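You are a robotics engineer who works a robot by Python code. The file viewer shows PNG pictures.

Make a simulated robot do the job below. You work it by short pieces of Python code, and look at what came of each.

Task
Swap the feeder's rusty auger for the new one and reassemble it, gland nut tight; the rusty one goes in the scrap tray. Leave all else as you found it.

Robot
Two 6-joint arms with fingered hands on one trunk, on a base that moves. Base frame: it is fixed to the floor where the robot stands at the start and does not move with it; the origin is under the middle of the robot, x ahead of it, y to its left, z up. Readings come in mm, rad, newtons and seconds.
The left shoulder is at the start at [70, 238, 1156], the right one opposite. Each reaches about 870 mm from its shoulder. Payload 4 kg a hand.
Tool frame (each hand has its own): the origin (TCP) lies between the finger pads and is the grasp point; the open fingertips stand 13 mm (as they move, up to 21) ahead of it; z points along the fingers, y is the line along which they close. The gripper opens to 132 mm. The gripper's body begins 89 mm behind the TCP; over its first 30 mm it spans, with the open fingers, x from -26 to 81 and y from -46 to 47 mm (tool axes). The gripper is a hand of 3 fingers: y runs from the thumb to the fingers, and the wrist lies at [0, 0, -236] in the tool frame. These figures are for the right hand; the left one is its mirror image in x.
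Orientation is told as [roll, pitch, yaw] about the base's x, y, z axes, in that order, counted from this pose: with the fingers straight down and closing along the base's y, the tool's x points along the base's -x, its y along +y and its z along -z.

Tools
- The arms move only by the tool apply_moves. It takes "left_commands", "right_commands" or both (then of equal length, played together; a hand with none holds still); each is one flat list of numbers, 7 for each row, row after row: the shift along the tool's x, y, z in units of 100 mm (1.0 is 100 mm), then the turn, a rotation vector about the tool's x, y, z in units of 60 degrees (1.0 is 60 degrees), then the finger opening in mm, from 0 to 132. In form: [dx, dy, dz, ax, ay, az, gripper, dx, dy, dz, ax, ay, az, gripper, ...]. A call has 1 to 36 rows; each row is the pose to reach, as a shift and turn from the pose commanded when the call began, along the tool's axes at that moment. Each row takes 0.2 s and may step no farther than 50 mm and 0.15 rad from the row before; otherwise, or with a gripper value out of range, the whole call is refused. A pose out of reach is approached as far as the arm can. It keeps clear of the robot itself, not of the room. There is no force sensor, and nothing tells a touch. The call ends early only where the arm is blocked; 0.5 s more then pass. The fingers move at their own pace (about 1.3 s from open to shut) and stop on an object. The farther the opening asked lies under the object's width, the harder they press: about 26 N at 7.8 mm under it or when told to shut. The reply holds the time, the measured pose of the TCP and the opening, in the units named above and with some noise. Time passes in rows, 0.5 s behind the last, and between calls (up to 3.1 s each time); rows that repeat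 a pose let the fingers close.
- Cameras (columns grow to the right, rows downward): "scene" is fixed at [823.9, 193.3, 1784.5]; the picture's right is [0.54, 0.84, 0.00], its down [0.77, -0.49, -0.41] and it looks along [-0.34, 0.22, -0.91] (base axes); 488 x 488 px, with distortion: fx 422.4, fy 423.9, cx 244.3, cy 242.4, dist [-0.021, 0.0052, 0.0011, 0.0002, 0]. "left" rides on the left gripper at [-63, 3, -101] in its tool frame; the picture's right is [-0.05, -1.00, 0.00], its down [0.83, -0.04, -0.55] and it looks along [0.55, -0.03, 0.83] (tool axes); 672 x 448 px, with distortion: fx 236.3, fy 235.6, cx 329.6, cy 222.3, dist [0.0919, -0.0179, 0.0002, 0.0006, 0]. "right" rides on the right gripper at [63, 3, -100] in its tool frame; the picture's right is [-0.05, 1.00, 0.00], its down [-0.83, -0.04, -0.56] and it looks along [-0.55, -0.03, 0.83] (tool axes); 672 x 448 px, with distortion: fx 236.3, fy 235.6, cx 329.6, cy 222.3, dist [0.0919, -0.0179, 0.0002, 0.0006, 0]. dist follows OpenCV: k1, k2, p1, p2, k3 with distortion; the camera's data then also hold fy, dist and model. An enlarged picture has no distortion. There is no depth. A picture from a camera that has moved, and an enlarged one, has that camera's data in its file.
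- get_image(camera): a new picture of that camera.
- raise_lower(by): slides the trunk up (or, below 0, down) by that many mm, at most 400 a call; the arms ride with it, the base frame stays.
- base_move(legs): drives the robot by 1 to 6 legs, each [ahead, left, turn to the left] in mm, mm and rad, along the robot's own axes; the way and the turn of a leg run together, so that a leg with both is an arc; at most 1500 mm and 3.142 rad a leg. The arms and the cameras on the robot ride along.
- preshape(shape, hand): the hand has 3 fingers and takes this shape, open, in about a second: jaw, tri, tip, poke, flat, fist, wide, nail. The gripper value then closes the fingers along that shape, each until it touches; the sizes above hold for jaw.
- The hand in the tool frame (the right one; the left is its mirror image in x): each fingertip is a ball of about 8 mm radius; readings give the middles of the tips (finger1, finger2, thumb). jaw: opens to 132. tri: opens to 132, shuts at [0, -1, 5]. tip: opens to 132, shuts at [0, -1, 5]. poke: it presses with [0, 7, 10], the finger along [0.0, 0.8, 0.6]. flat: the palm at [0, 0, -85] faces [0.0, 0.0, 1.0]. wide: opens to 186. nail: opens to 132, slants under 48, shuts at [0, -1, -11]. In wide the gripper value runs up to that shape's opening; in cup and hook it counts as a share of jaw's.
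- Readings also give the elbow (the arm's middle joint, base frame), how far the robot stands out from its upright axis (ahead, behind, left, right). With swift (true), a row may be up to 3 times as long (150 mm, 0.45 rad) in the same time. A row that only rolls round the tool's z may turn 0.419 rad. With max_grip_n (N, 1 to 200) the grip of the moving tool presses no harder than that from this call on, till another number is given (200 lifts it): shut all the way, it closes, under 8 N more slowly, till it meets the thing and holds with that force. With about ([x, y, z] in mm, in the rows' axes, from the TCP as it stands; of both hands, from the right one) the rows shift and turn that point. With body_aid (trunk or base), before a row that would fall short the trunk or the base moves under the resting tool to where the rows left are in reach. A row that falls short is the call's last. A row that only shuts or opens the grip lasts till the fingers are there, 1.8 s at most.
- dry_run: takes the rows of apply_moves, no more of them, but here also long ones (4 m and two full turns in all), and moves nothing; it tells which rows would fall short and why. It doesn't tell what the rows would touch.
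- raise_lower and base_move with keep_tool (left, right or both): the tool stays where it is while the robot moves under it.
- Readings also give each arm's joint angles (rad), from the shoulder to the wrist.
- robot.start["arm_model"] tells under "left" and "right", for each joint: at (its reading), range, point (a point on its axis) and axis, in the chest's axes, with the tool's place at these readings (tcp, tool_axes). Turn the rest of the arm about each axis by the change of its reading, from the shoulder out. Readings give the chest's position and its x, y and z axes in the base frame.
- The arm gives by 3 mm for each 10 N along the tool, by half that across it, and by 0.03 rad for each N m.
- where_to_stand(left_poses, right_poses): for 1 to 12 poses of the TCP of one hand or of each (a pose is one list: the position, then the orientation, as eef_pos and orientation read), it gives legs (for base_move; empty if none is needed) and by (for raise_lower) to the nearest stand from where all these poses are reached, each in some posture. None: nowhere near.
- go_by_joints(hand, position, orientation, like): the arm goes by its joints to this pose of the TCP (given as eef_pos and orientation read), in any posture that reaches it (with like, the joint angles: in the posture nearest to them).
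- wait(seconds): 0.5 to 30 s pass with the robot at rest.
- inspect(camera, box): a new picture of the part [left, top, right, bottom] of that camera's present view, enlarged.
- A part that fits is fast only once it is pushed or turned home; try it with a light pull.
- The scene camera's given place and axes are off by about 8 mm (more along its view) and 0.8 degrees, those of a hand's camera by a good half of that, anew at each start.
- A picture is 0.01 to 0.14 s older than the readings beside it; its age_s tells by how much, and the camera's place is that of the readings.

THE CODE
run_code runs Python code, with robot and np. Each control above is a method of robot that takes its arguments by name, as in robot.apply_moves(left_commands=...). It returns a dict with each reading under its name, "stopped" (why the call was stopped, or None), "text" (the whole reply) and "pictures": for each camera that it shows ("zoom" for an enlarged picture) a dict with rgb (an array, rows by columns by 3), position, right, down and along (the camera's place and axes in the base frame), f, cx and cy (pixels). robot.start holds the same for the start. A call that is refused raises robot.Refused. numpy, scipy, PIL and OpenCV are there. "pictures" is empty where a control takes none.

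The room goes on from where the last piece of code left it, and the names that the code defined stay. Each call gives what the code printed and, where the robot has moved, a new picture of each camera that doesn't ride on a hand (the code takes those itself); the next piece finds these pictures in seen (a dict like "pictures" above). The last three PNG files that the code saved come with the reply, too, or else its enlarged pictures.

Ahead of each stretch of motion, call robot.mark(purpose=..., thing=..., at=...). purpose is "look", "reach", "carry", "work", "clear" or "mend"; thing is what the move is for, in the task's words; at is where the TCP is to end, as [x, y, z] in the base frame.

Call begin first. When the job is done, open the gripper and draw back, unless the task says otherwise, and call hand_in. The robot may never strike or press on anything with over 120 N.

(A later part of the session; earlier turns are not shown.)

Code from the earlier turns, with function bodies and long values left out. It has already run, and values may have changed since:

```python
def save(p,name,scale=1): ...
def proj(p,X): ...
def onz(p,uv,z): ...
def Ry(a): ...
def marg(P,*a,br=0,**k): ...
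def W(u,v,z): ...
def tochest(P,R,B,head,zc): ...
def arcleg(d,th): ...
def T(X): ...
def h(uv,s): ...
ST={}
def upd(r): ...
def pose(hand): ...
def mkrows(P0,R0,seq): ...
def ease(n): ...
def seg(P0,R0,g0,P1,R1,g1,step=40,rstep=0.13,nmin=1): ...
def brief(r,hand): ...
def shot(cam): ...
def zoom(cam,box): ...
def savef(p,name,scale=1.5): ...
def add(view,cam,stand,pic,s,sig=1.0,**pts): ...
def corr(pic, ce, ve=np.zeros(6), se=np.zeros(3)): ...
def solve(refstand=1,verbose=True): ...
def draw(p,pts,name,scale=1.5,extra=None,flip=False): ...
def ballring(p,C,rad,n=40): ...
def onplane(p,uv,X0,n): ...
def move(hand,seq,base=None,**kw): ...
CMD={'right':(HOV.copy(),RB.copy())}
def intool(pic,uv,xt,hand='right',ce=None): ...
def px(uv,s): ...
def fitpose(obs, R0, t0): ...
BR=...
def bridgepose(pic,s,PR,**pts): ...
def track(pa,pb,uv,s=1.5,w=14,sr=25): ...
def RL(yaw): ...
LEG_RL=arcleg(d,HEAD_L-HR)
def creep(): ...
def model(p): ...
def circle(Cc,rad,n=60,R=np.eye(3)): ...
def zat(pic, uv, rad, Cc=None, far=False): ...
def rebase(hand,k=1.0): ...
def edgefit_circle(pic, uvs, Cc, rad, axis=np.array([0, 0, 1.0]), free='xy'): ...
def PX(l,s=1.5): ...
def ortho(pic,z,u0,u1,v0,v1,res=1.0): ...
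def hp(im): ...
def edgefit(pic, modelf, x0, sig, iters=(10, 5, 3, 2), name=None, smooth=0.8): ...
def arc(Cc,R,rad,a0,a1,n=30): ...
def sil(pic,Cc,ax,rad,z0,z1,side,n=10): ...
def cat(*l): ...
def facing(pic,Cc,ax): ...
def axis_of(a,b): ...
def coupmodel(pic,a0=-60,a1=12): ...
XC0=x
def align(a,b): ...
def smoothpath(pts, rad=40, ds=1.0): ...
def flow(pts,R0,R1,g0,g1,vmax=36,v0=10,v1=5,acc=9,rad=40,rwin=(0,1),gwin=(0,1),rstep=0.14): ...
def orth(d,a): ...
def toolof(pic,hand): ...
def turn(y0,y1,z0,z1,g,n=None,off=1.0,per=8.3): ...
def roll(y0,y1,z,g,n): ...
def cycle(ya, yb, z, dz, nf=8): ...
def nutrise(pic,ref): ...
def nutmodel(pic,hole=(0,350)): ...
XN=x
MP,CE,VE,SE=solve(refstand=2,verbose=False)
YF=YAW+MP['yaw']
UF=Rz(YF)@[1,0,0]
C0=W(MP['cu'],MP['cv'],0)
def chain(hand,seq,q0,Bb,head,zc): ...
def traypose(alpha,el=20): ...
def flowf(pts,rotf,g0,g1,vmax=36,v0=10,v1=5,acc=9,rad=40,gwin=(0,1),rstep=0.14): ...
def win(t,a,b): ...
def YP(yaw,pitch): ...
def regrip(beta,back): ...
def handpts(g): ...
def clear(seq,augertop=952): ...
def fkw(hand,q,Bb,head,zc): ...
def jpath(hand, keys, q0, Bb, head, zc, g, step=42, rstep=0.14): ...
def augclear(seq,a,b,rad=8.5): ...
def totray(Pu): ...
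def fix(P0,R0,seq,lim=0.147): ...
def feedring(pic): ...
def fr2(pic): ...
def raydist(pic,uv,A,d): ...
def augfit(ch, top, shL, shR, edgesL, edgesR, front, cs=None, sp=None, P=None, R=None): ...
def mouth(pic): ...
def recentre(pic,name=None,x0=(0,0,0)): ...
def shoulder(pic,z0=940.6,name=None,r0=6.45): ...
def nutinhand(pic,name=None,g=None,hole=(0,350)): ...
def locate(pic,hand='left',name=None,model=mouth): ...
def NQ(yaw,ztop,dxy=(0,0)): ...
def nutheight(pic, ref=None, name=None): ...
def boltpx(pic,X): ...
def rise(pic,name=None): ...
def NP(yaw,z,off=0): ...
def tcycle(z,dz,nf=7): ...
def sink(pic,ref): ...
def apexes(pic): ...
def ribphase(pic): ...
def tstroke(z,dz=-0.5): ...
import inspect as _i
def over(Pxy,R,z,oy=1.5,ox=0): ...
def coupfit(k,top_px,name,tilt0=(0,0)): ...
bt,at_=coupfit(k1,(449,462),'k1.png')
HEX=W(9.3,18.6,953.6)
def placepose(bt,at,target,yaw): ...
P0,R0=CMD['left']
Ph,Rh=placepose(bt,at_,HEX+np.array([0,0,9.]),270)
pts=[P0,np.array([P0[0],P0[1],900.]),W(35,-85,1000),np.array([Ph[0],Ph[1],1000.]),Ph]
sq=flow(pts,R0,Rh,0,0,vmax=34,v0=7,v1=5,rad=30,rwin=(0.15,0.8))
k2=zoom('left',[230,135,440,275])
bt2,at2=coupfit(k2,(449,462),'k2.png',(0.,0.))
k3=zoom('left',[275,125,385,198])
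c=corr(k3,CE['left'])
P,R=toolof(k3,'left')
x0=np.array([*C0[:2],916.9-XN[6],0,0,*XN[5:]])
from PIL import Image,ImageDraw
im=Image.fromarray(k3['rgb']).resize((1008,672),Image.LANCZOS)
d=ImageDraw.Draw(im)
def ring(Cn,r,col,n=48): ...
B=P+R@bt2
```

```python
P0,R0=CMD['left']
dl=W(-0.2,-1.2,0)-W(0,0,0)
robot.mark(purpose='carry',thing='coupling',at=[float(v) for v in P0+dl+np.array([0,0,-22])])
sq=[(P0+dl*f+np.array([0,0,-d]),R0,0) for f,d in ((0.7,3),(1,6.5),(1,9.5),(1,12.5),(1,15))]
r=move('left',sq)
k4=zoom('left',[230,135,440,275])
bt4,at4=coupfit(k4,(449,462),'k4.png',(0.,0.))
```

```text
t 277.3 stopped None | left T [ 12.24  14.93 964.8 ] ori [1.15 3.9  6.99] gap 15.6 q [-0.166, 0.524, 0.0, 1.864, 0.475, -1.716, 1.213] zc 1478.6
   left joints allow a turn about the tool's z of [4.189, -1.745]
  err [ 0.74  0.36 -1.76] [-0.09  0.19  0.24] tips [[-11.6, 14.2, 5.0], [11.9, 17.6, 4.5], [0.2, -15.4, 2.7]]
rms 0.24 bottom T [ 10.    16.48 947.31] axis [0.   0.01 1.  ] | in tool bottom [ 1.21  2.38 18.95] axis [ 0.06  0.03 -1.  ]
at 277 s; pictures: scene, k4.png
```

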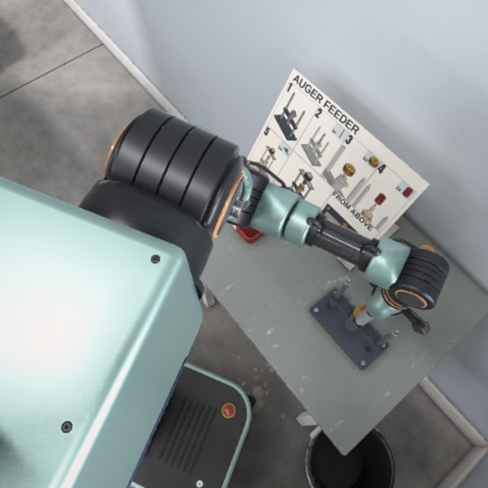

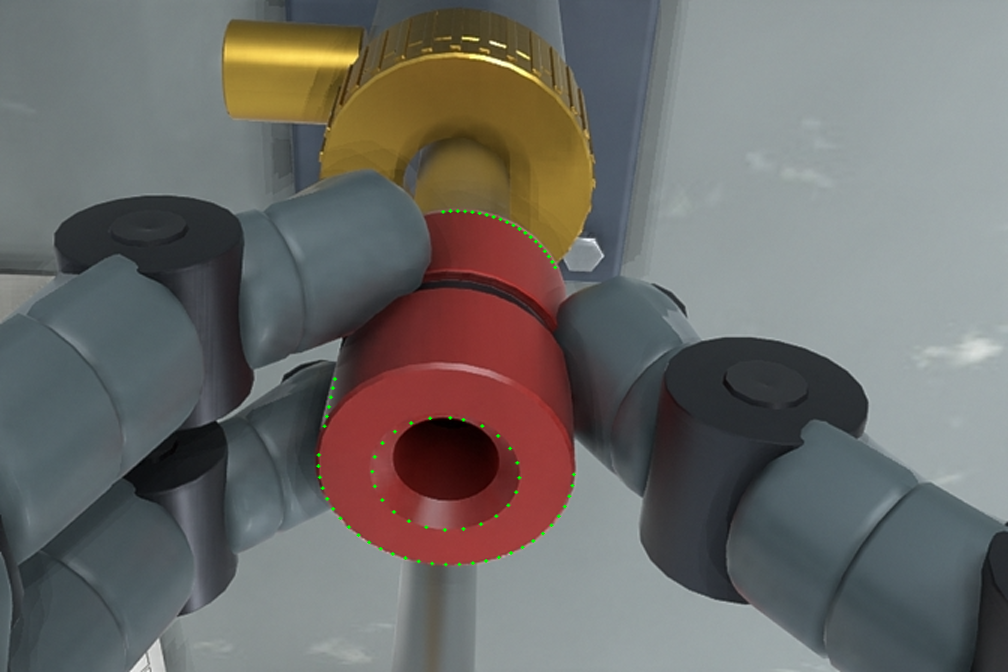

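```python
P0,R0=CMD['left']
robot.mark(purpose='work',thing='coupling, push home',at=[float(v) for v in P0+np.array([0,0,-9.8])])
sq=[(P0+np.array([0,0,-d]),R0,0) for d in (3,6,8.3,9.8)]
r=move('left',sq)
k5=zoom('left',[230,135,440,275])
bt5,at5=coupfit(k5,(449,462),'k5.png',(0.,0.))
```

```text
t 278.3 stopped None | left T [ 12.34  14.92 957.4 ] ori [1.26 3.9  6.99] gap 15.5 q [-0.162, 0.506, 0.0, 1.836, 0.456, -1.696, 1.196] zc 1478.8
   left joints allow a turn about the tool's z of [4.189, -1.745]
  err [0.84 0.36 0.64] [0.02 0.2  0.23] tips [[-12.4, 12.9, 5.3], [11.9, 17.6, 4.5], [0.2, -15.4, 2.7]]
rms 0.24 bottom T [ 10.16  17.79 939.73] axis [ 0.01 -0.    1.  ] | in tool bottom [ 1.31  2.6  18.23] axis [ 0.07  0.01 -1.  ]
at 278 s; pictures: scene, k5.png
```

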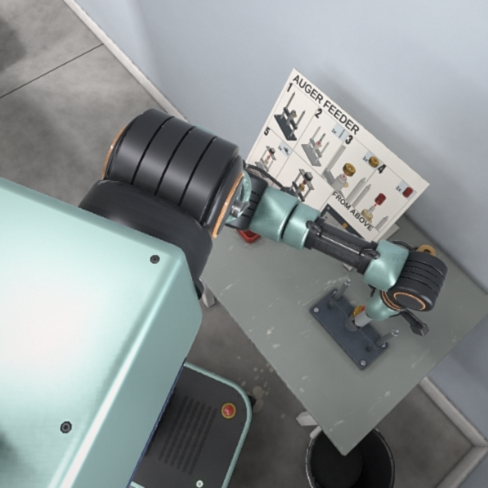

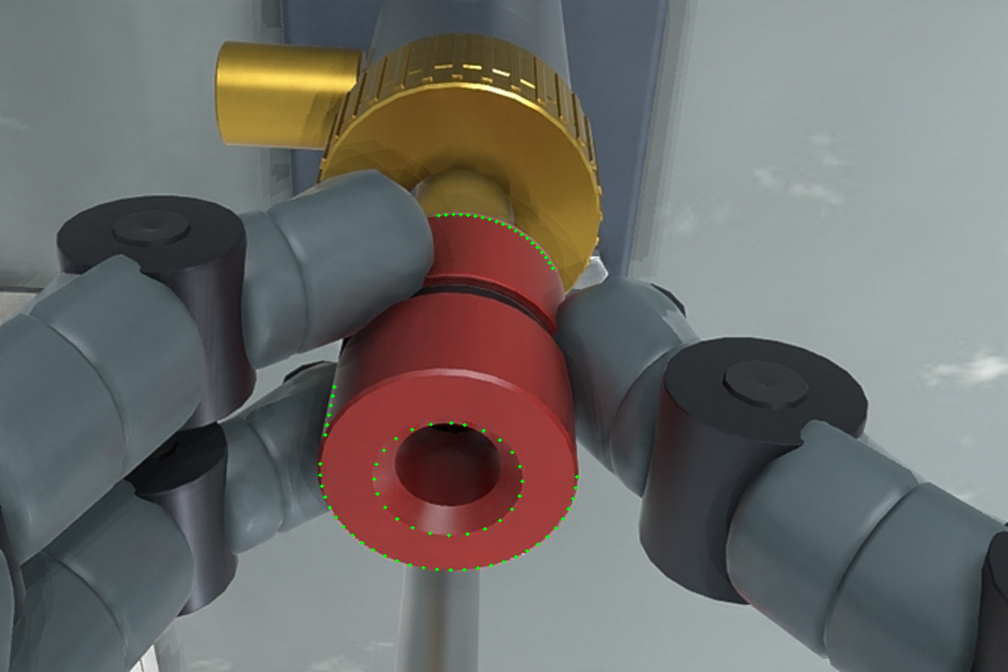

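```python
def nutring(c,pts,z=916.9,r=None):
    Q=np.array([onz(c,p,z) for p in pts]); A=np.c_[2*Q[:,0],2*Q[:,1],np.ones(len(Q))]
    s=np.linalg.lstsq(A,Q[:,0]**2+Q[:,1]**2,rcond=None)[0]
    return T(np.array([s[0],s[1],z])),np.sqrt(s[2]+s[0]**2+s[1]**2)
c=corr(k5,CE['left'])
x0=np.array([*C0[:2],916.9,0,0,*XN[5:]]) 
res=edgefit(c,nutmodel(c),x0,[4,4,2,0.002,0.002,0.01,0.01,0.01],name='k5n.png'); print(res,T(res[0][:3]))
print(rise(k5))
```

```text
(array([778.56, 536.48, 919.64,   0.  ,   0.  ,  19.05,  16.95,   7.44]), 0.2391406534573043) [ 10.68  18.41 919.64]
(np.float64(956.4), np.float64(959.49))
at 278 s; pictures: k5n.png
```

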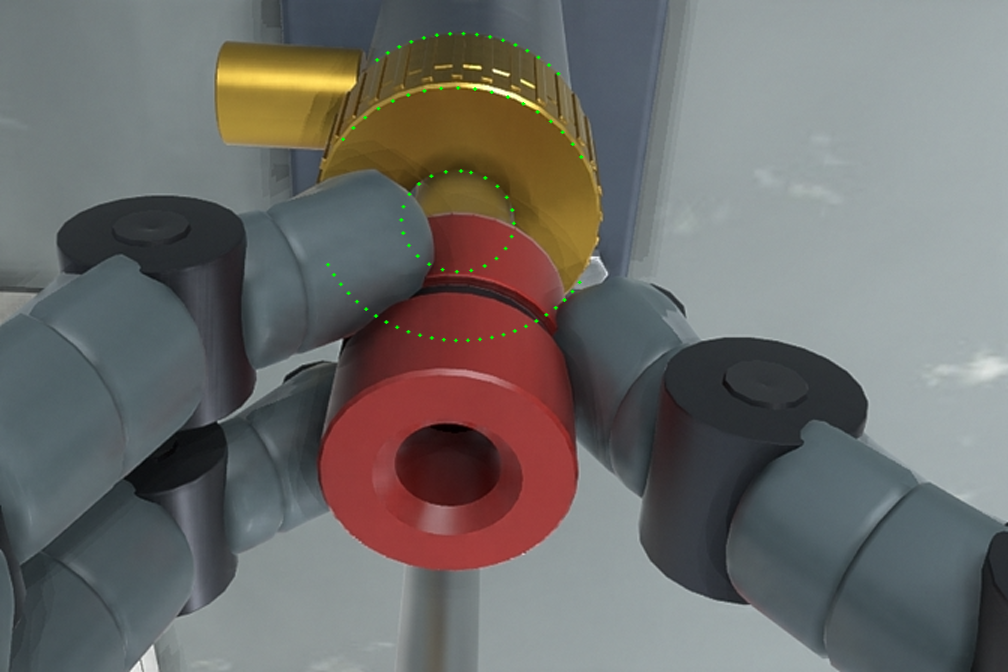

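```python
P0,R0=CMD['left']
PUp=np.array([P0[0],P0[1],1045.])
robot.mark(purpose='clear',thing='coupling',at=[float(v) for v in PUp])
sq=[(P0+np.array([0,0,1.0]),R0,38)]+[(P0+np.array([0,0,1.5]),R0,38)]
sq+=flow([P0+np.array([0,0,1.5]),PUp],R0,RL(270),38,44,vmax=34,v0=8,v1=10,rwin=(0.3,1))
print([T(p).round(0)[2] for p,_,_ in sq])
r=move('left',sq,max_grip_n=200)
k6=zoom('left',[275,85,385,158]); save(k6,'k6.png',1.5)
l=shot('left'); save(l,'l.png',1.5)
```

```text
[np.float64(958.0), np.float64(958.0), np.float64(966.0), np.float64(980.0), np.float64(1001.0), np.float64(1021.0), np.float64(1035.0), np.float64(1045.0)]
t 280.4 stopped None | left T [  13.62   15.58 1044.8 ] ori [0.   0.46 6.88] gap 43.6 q [-0.194, 0.791, 0.0, 2.066, 0.782, -1.735, 1.421] zc 1478.7
   left joints allow a turn about the tool's z of [4.363, -1.571]
  err [ 2.04  1.16 -0.2 ] [-0.05  0.46  0.16] tips [[-12.5, 29.3, 4.8], [12.2, 30.1, 4.8], [-0.4, -31.4, 3.8]]
at 280 s; pictures: scene, k6.png, l.png
```

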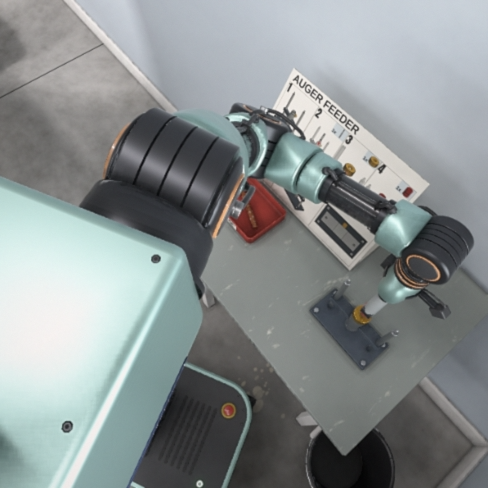

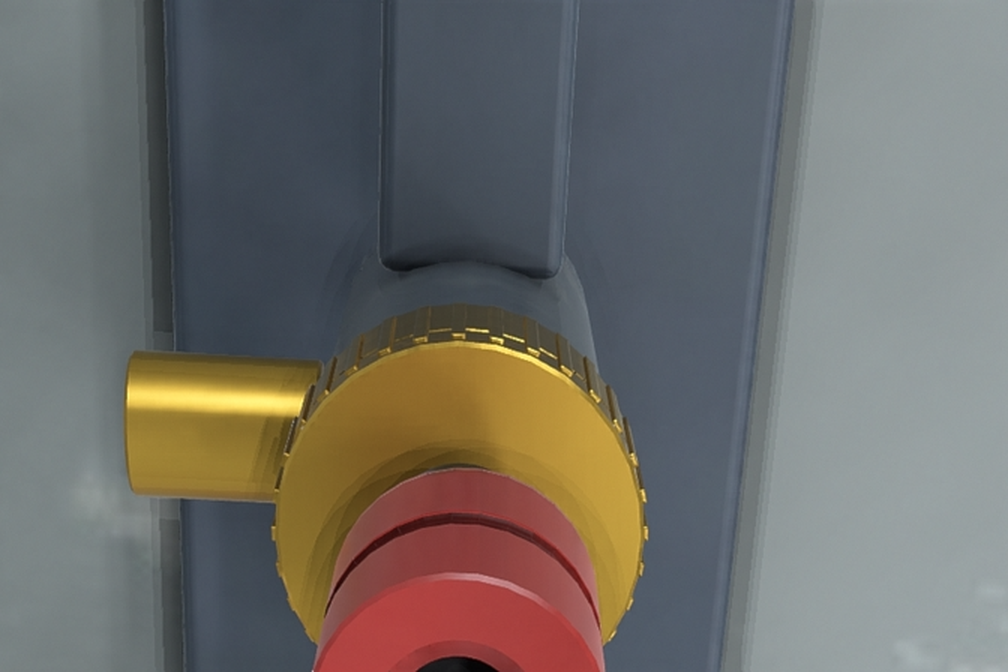

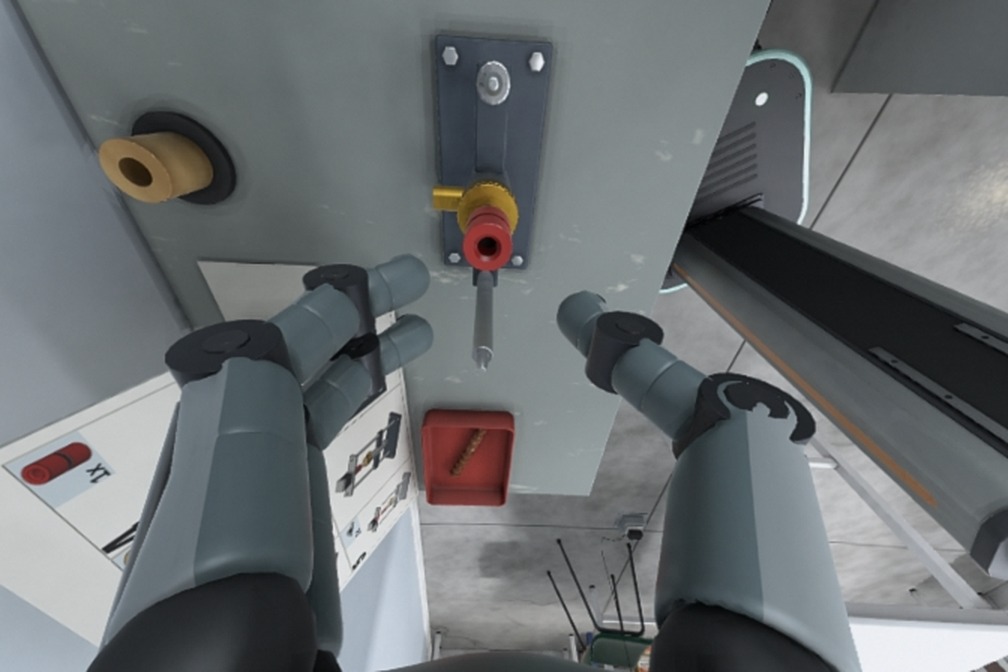

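```python
k7=zoom('left',[270,112,382,187]); c=corr(k7,CE['left'])
x0=np.array([*C0[:2],940.6,0,0,*XC0[5:]])
res=edgefit(c,coupmodel(c),x0,[4,4,3,0.03,0.03,0.005,0.005,0.005],name='k7.png'); print('coupling',res,T(res[0][:3]))
x0=np.array([*C0[:2],916.9,0,0,*XN[5:]]) 
res2=edgefit(c,nutmodel(c),x0,[4,4,0.3,0.002,0.002,0.01,0.01,0.01]); print('nut',res2,T(res2[0][:3]))
print(creep())
rb=zoom('right',[160,95,520,335]); save(rb,'rb.png',1.5)
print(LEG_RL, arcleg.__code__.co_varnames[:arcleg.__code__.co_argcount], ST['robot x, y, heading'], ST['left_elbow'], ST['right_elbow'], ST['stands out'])
```

```text
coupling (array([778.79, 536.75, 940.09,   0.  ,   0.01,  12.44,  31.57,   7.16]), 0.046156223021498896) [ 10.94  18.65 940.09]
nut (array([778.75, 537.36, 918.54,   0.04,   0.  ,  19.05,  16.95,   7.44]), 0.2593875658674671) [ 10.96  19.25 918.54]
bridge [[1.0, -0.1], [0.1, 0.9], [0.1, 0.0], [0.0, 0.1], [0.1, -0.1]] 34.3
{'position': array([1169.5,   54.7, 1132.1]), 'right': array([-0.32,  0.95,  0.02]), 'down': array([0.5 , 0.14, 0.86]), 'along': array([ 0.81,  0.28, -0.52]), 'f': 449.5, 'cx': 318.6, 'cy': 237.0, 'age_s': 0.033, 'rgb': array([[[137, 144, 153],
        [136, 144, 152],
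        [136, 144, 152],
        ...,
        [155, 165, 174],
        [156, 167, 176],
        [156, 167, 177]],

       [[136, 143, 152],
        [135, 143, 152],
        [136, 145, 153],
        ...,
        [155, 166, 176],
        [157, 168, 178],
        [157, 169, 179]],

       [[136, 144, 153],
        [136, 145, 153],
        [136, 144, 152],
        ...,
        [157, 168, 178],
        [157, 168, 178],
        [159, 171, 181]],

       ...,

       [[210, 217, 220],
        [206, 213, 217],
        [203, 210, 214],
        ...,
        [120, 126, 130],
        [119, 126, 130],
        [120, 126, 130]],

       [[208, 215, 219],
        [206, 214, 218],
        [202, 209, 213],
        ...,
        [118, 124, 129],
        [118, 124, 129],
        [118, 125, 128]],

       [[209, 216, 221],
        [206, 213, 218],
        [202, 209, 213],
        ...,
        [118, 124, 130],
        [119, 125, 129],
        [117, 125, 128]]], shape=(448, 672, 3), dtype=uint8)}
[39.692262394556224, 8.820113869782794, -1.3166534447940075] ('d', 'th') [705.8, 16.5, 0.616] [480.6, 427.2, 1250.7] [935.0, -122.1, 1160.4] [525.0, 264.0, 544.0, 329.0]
at 280 s; pictures: k7.png, rb.png
```

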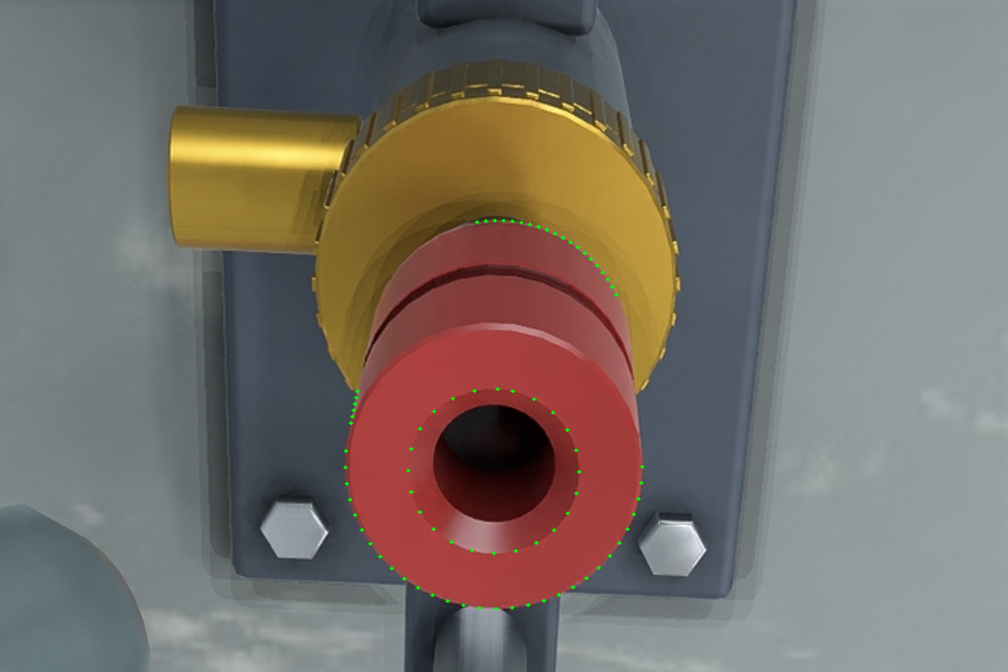

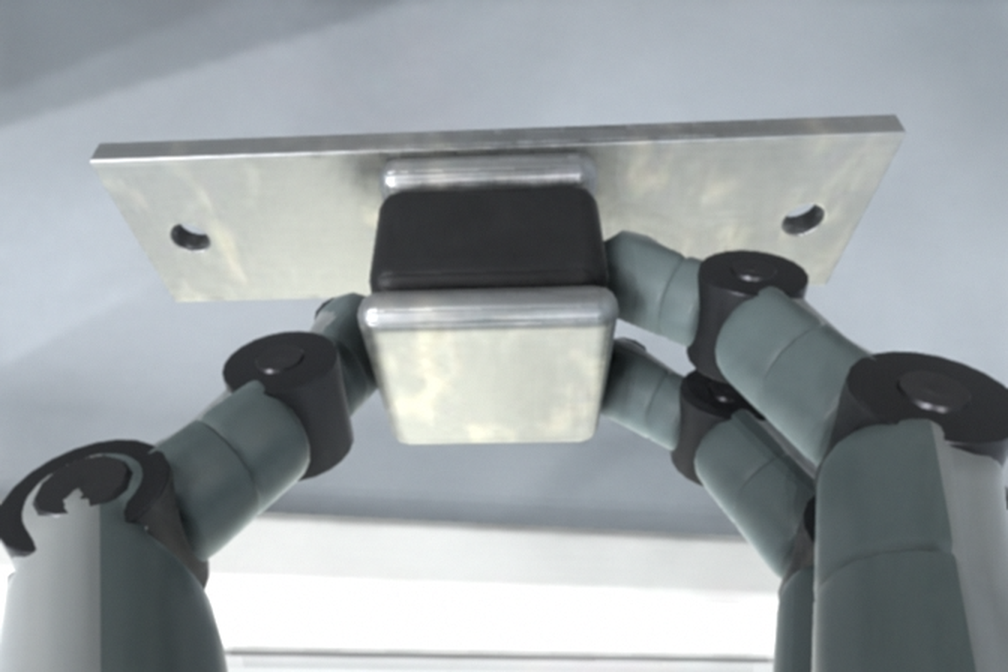

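```python
bx,by,bh=ST['robot x, y, heading']
def Rz2(a): return np.array([[np.cos(a),-np.sin(a)],[np.sin(a),np.cos(a)]])
d=Rz2(-bh)@(np.array([702.5,-21])-np.array([bx,by])); th=1.9345-bh
LEG_LR=arcleg(d,th); print(LEG_LR)
def basepose(f):
    a=th*f; v=np.array(LEG_LR[:2])*f
    M=np.array([[np.sin(a),-(1-np.cos(a))],[1-np.cos(a),np.sin(a)]])/a if a else np.eye(2)
    return np.array([bx,by])+Rz2(bh)@(M@v),bh+a
for nm,p in (('L',ST['left_eef_pos']),('R',ST['right_eef_pos']),('Lelb',ST['left_elbow'])):
    p=np.array(p); loc=Rz2(-bh)@(p[:2]-[bx,by])
    print(nm,[T(np.array([*(basepose(f)[0]+Rz2(basepose(f)[1])@loc),p[2]])).round(0).tolist() for f in (0,.2,.4,.6,.8,1)])
print(basepose(1))
```

```text
[-39.64522893338705, -8.357800315175302, 1.3185000000000002]
L [[14.0, 16.0, 1045.0], [-128.0, 27.0, 1045.0], [-268.0, 1.0, 1045.0], [-396.0, -61.0, 1045.0], [-504.0, -154.0, 1045.0], [-584.0, -272.0, 1045.0]]
R [[443.0, -484.0, 1067.0], [416.0, -344.0, 1067.0], [354.0, -215.0, 1067.0], [261.0, -107.0, 1067.0], [142.0, -28.0, 1067.0], [7.0, 19.0, 1067.0]]
Lelb [[-298.0, -57.0, 1251.0], [-410.0, -124.0, 1251.0], [-500.0, -219.0, 1251.0], [-563.0, -333.0, 1251.0], [-594.0, -461.0, 1251.0], [-591.0, -591.0, 1251.0]]
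(array([702.5, -21. ]), 1.9345000000000003)
at 280 s; pictures: none, as the robot has not moved
```

```python
robot.mark(purpose='carry',thing='motor bridge',at=[float(v) for v in W(7,18,1067)])
r=robot.base_move(legs=[[float(v) for v in LEG_LR]])
upd(r); print(r['text'][:600])
print(T(np.array(ST['right_eef_pos'])),ST['robot x, y, heading'])
rr=shot('right'); save(rr,'rr.png',1.5)
rb=zoom('right',[160,95,520,335]); save(rb,'rb.png',1.5)
rp=zoom('right',[215,20,445,173]); save(rp,'rp.png',1.5)
```

```text
time: 284.2
left_eef_pos: [218.5, 173.9, 1044.2]
left_orientation: [-0.001, 0.0, 1.452]
left_finger_gap: 43.6
left_shape: jaw
left_fingertips: [[-12.5, 29.3, 4.8], [12.2, 30.1, 4.8], [-0.4, -31.4, 3.8]]
left_joint angles: [-0.201, 0.801, 0.0, 2.066, 0.792, -1.719, 1.426]
left_elbow: [247.7, -141.2, 1256.9]
right_eef_pos: [768.2, 536.5, 1068.1]
right_orientation: [0.003, -0.44, 1.697]
right_finger_gap: 34.3
right_shape: jaw
right_fingertips: [[12.5, 24.2, 5.2], [-11.7, 24.2, 5.5], [-0.1, -26.2, 4.1]]
right_joint angles: [0.01, 0.021, 0.0, 2.054, -0.086, -1.635, -1.34]
right_elbow: [893.4, 161.8
[   0.38   19.58 1068.1 ] [703.5, -23.0, 1.947]
at 284 s; pictures: scene, rr.png, rb.png, rp.png
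```

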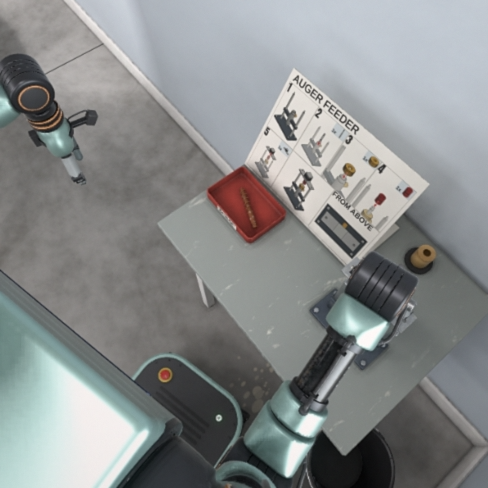

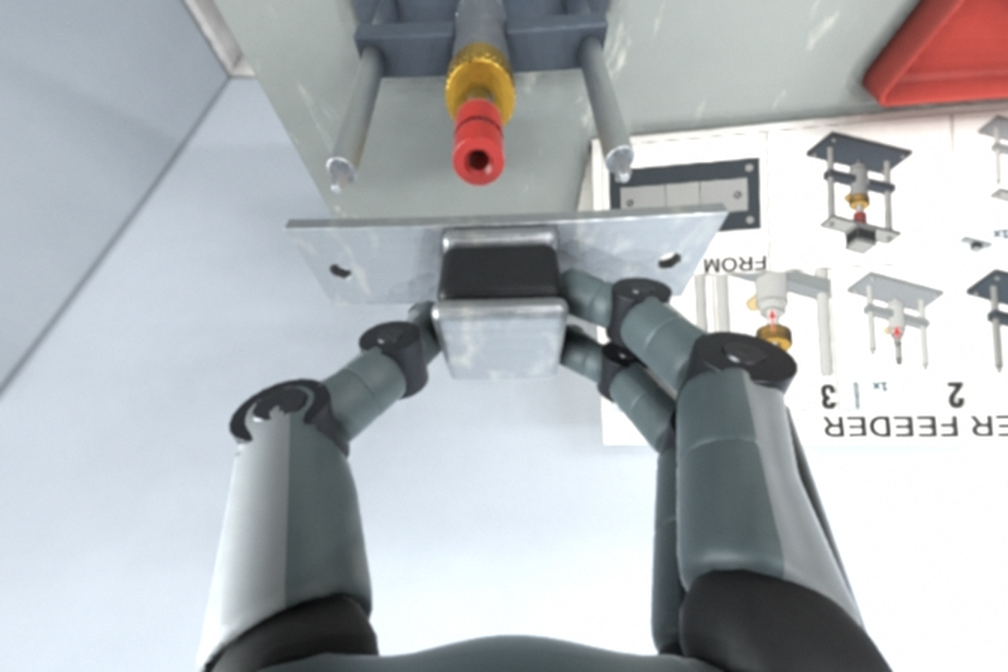

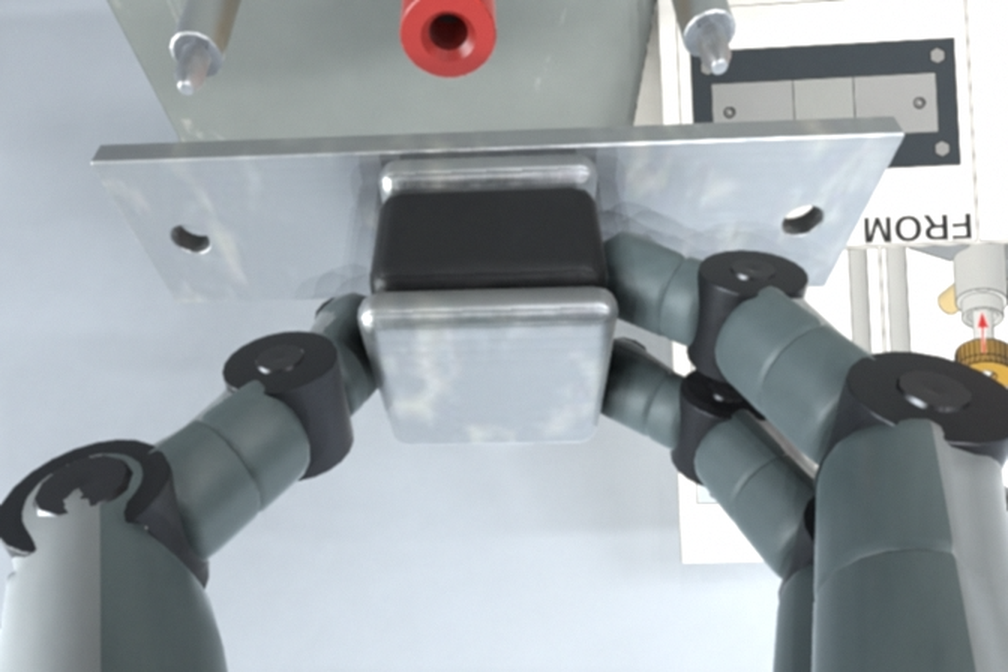

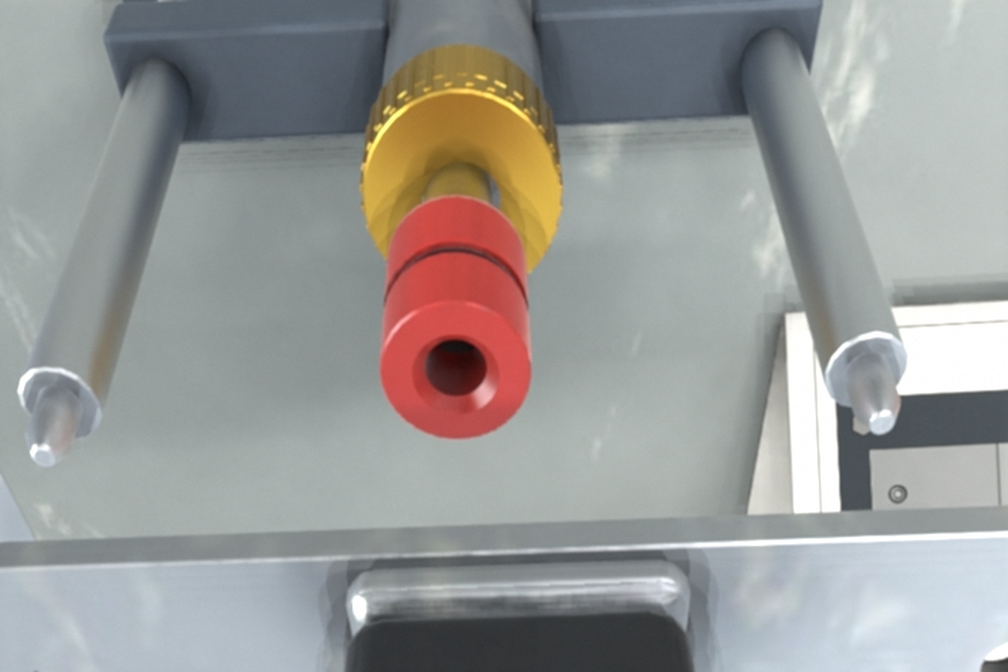

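```python
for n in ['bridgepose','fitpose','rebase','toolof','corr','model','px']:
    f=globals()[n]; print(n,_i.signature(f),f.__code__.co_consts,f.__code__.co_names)
print(MP)
za=zoom('right',[180,95,292,207]); zb=zoom('right',[388,85,500,197])
save(za,'za.png',2); save(zb,'zb.png',2); print(za['rgb'].shape)
```

```text
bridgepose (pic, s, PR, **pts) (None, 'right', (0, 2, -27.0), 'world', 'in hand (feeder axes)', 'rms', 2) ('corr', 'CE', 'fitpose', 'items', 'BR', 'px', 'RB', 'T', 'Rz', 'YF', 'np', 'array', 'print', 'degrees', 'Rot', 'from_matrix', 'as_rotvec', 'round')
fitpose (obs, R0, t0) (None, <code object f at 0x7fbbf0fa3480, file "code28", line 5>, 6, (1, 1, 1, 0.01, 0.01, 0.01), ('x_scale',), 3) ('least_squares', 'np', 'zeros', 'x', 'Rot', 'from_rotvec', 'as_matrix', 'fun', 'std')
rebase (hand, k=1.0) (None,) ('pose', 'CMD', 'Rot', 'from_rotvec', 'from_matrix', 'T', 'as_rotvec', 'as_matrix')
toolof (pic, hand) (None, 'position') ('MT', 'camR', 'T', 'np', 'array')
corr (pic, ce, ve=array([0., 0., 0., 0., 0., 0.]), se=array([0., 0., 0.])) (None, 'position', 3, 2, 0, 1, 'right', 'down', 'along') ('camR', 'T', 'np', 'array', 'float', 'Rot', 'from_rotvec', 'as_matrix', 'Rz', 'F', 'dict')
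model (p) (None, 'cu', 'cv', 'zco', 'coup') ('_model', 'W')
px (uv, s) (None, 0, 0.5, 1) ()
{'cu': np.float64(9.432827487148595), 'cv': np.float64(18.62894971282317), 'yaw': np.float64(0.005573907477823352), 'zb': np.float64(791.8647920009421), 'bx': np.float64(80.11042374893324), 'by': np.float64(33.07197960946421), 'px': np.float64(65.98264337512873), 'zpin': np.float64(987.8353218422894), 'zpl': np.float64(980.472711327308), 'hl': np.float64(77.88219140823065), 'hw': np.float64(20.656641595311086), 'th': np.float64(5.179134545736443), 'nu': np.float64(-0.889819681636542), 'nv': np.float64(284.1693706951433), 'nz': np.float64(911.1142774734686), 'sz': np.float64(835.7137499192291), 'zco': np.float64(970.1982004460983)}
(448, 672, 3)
at 284 s; pictures: za.png, zb.png
```

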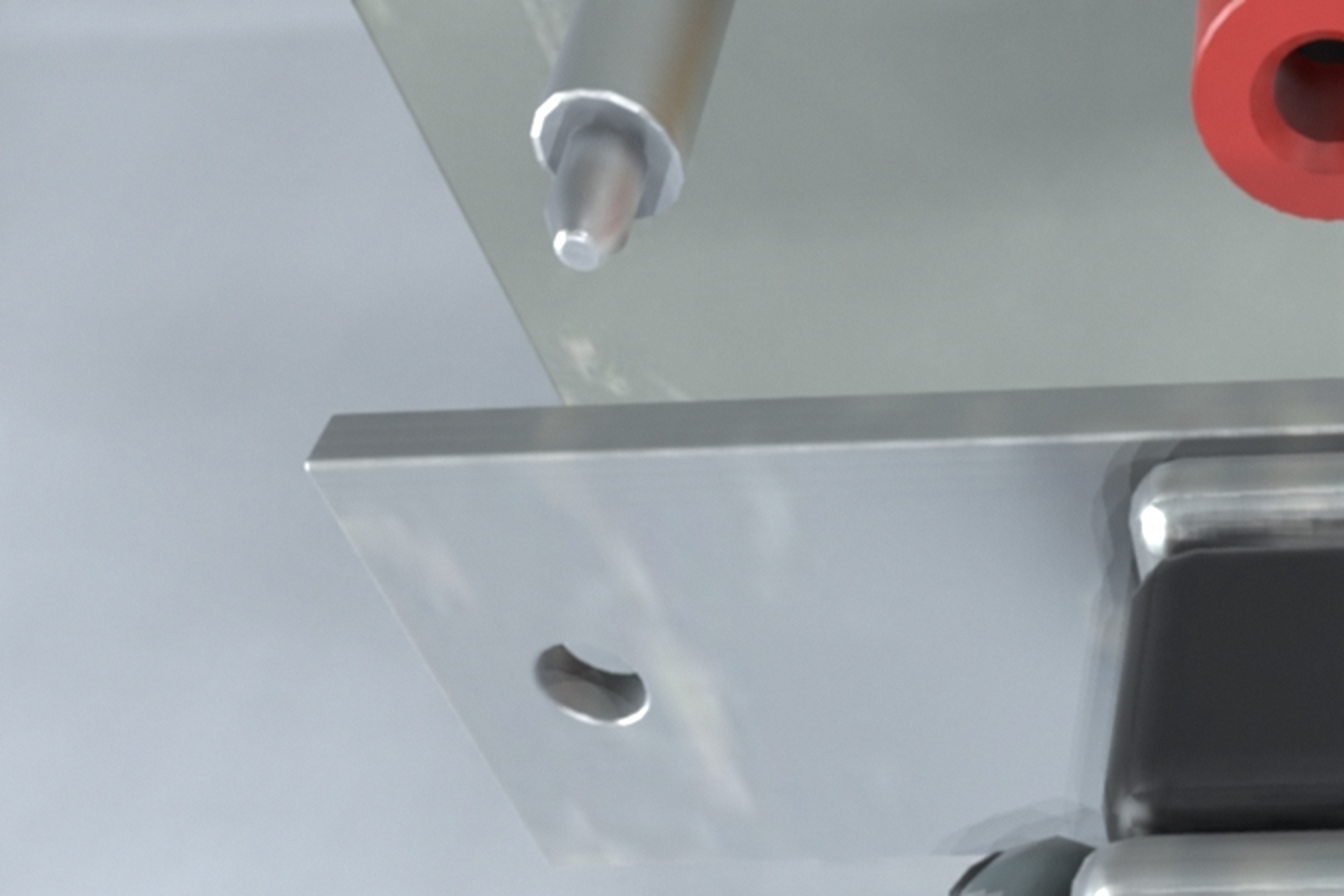

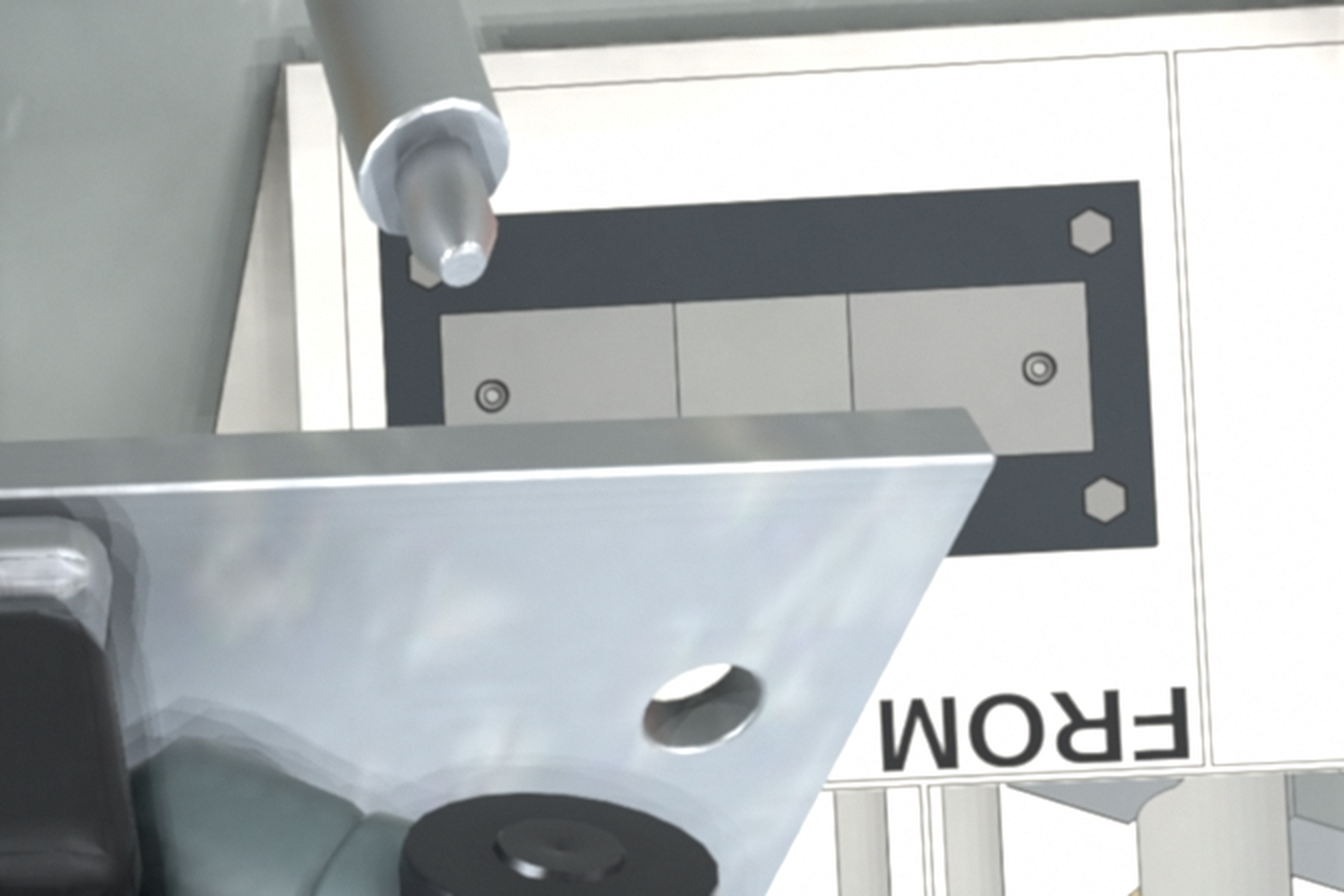

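```python
from scipy.optimize import least_squares
from scipy.spatial.transform import Rotation as Rot
print({k:np.round(v,2).tolist() for k,v in BR.items()})
zc_=zoom('right',[130+150,185,130+150+0+1,186]) if False else None
def toolcam(pic):
    # camera (mount-corrected) expressed in the tool frame
    c=corr(pic,CE['right']); P,R=toolof(pic,'right')
    d={k:v for k,v in c.items() if k!='rgb'}
    d['position']=R.T@(np.array(c['position'])-P)
    for k in ('right','down','along'): d[k]=R.T@np.array(c[k])
    return d,P,R
def pj(c,X):
    v=np.asarray(X)-c['position']; z=v@c['along']
    return np.array([c['cx']+c['f']*(v@c['right'])/z,c['cy']+c.get('fy',c['f'])*(v@c['down'])/z])
ca,Pa,Ra=toolcam(za); cb,Pb,Rb_=toolcam(zb); cr,_,_=toolcam(rb); cp,Pp,Rp=toolcam(rp)
print(ca['position'],cb['position'],ca['along'],cb['along'],ca.keys())
print(T(Pa),T(Pb),T(Pp),np.degrees(Rot.from_matrix(Ra@Rb_.T).as_rotvec()))
obsB=[(ca,'plFR',(305,467),2),(ca,'puFR',(333,415),2),(ca,'plBR',(551,865),2),(ca,'hR',(592,684),2),
      (cb,'plFL',(996,459),2),(cb,'puFL',(966,407),2),(cb,'hL',(703,708),2)]
RF=Rot.from_euler('z',YF).as_matrix() if abs(YF)<1 else Rot.from_euler('z',YF,degrees=True).as_matrix()
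print(RF[:,0],UF)
def fitB(obs,Rtool,extra=None):
    R0=Rtool.T@RF; t0=Rtool.T@np.array([0,2,-32.])
    def f(x):
        R=Rot.from_rotvec(x[3:6]).as_matrix()@R0
        return np.concatenate([(pj(c,t0+x[:3]+R@np.array(BR[n],float))-np.array(px(uv,s)))*236/c['f'] for c,n,uv,s in obs])
    s=least_squares(f,np.zeros(6),x_scale=[1,1,1,.01,.01,.01]); print('res',s.fun.round(2))
    J=s.jac; print('sd',(np.sqrt(np.diag(np.linalg.inv(J.T@J)))*0.2*np.array([1,1,1,57.3,57.3,57.3])).round(2))
    return t0+s.x[:3],Rot.from_rotvec(s.x[3:6]).as_matrix()@R0
tB,RBt=fitB(obsB,Ra)
print('bridge in tool',tB,'world',T(Pa+Ra@tB),'rot (feeder axes) deg',np.degrees(Rot.from_matrix(RF.T@Ra@RBt).as_rotvec()))
```

```text
{'plFR': [77.82, -20.63, 0.0], 'plFL': [-77.82, -20.63, 0.0], 'plBR': [77.82, 20.63, 0.0], 'plBL': [-77.82, 20.63, 0.0], 'puFR': [77.82, -20.63, -5.17], 'puFL': [-77.82, -20.63, -5.17], 'hR': [65.93, 0.0, 0.0], 'hL': [-65.93, 0.0, 0.0]}
[  69.32    1.41 -103.98] [  69.32    1.41 -103.98] [-0.55 -0.03  0.83] [-0.55 -0.03  0.83] dict_keys(['position', 'right', 'down', 'along', 'f', 'cx', 'cy', 'age_s'])
[  -0.04   18.97 1068.51] [  -0.04   18.97 1068.51] [  -0.04   18.97 1068.51] [0. 0. 0.]
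[0.99 0.12 0.  ] [0.99 0.12 0.  ]
res [ 0.11 -0.29 -0.07  0.48 -0.08  0.02 -0.01 -0.19  0.01 -0.28  0.15  0.37 -0.15 -0.11]
sd [0.05 0.24 0.12 0.39 0.31 0.1 ]
bridge in tool [11.41  0.26 32.14] world [  -0.44   22.3  1034.56] rot (feeder axes) deg [6.07 1.39 0.91]
at 284 s; pictures: none, as the robot has not moved
```

```python
zc_=zoom('right',[262,22,374,134]); print(zc_['rgb'].shape)
zd=zoom('right',[262,50,374,125]); save(zd,'zd.png',2)
cd,_,_=toolcam(zd)
ze=zoom('right',[400,150,500,217]); save(ze,'ze.png',2); ce_,_,_=toolcam(ze)
FE={'pinR':(65.95,0,987.84-980.47),'pinL':(-65.95,0,987.84-980.47),'shR':(65.95,0,-5.18),'shL':(-65.95,0,-5.18)}
obsF=[(ca,'pinR',(577,250),2),(ca,'shR',(607,155),2),(cb,'pinL',(462,265),2),(cb,'shL',(434,167),2)]
def fitF(obs,Ptool,Rtool,sig=0.3):
    R0=Rtool.T@RF; t0=Rtool.T@(np.array([C0[0],C0[1],980.47])-Ptool)
    def f(x):
        R=Rtool.T@Rot.from_rotvec(x[3:6]).as_matrix()@RF
        return np.concatenate([(pj(c,t0+x[:3]+R@np.array(FE[n],float))-np.array(px(uv,s)))*236/c['f']/0.2 for c,n,uv,s in obs]+[np.degrees(x[3:5])/sig])
    s=least_squares(f,np.zeros(6),x_scale=[1,1,1,.01,.01,.01]); print('res',s.fun.round(2))
    J=s.jac; print('sd',(np.sqrt(np.diag(np.linalg.inv(J.T@J)))*np.array([1,1,1,57.3,57.3,57.3])).round(2))
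    return t0+s.x[:3],Rtool.T@Rot.from_rotvec(s.x[3:6]).as_matrix()@RF
tF,RFt=fitF(obsF,Pa,Ra)
print('seat in world',T(Pa+Ra@tF),'rot',np.degrees(Rot.from_matrix(RF.T@Ra@RFt).as_rotvec()))
```

```text
(448, 672, 3)
res [ 0.19 -1.22 -0.42  1.3   0.1  -2.18  0.11  2.23 -1.39  0.21]
sd [0.07 0.15 0.21 0.28 0.28 0.21]
seat in world [  8.17  18.32 980.39] rot [-0.41  0.11 -0.  ]
at 284 s; pictures: zd.png, ze.png
```

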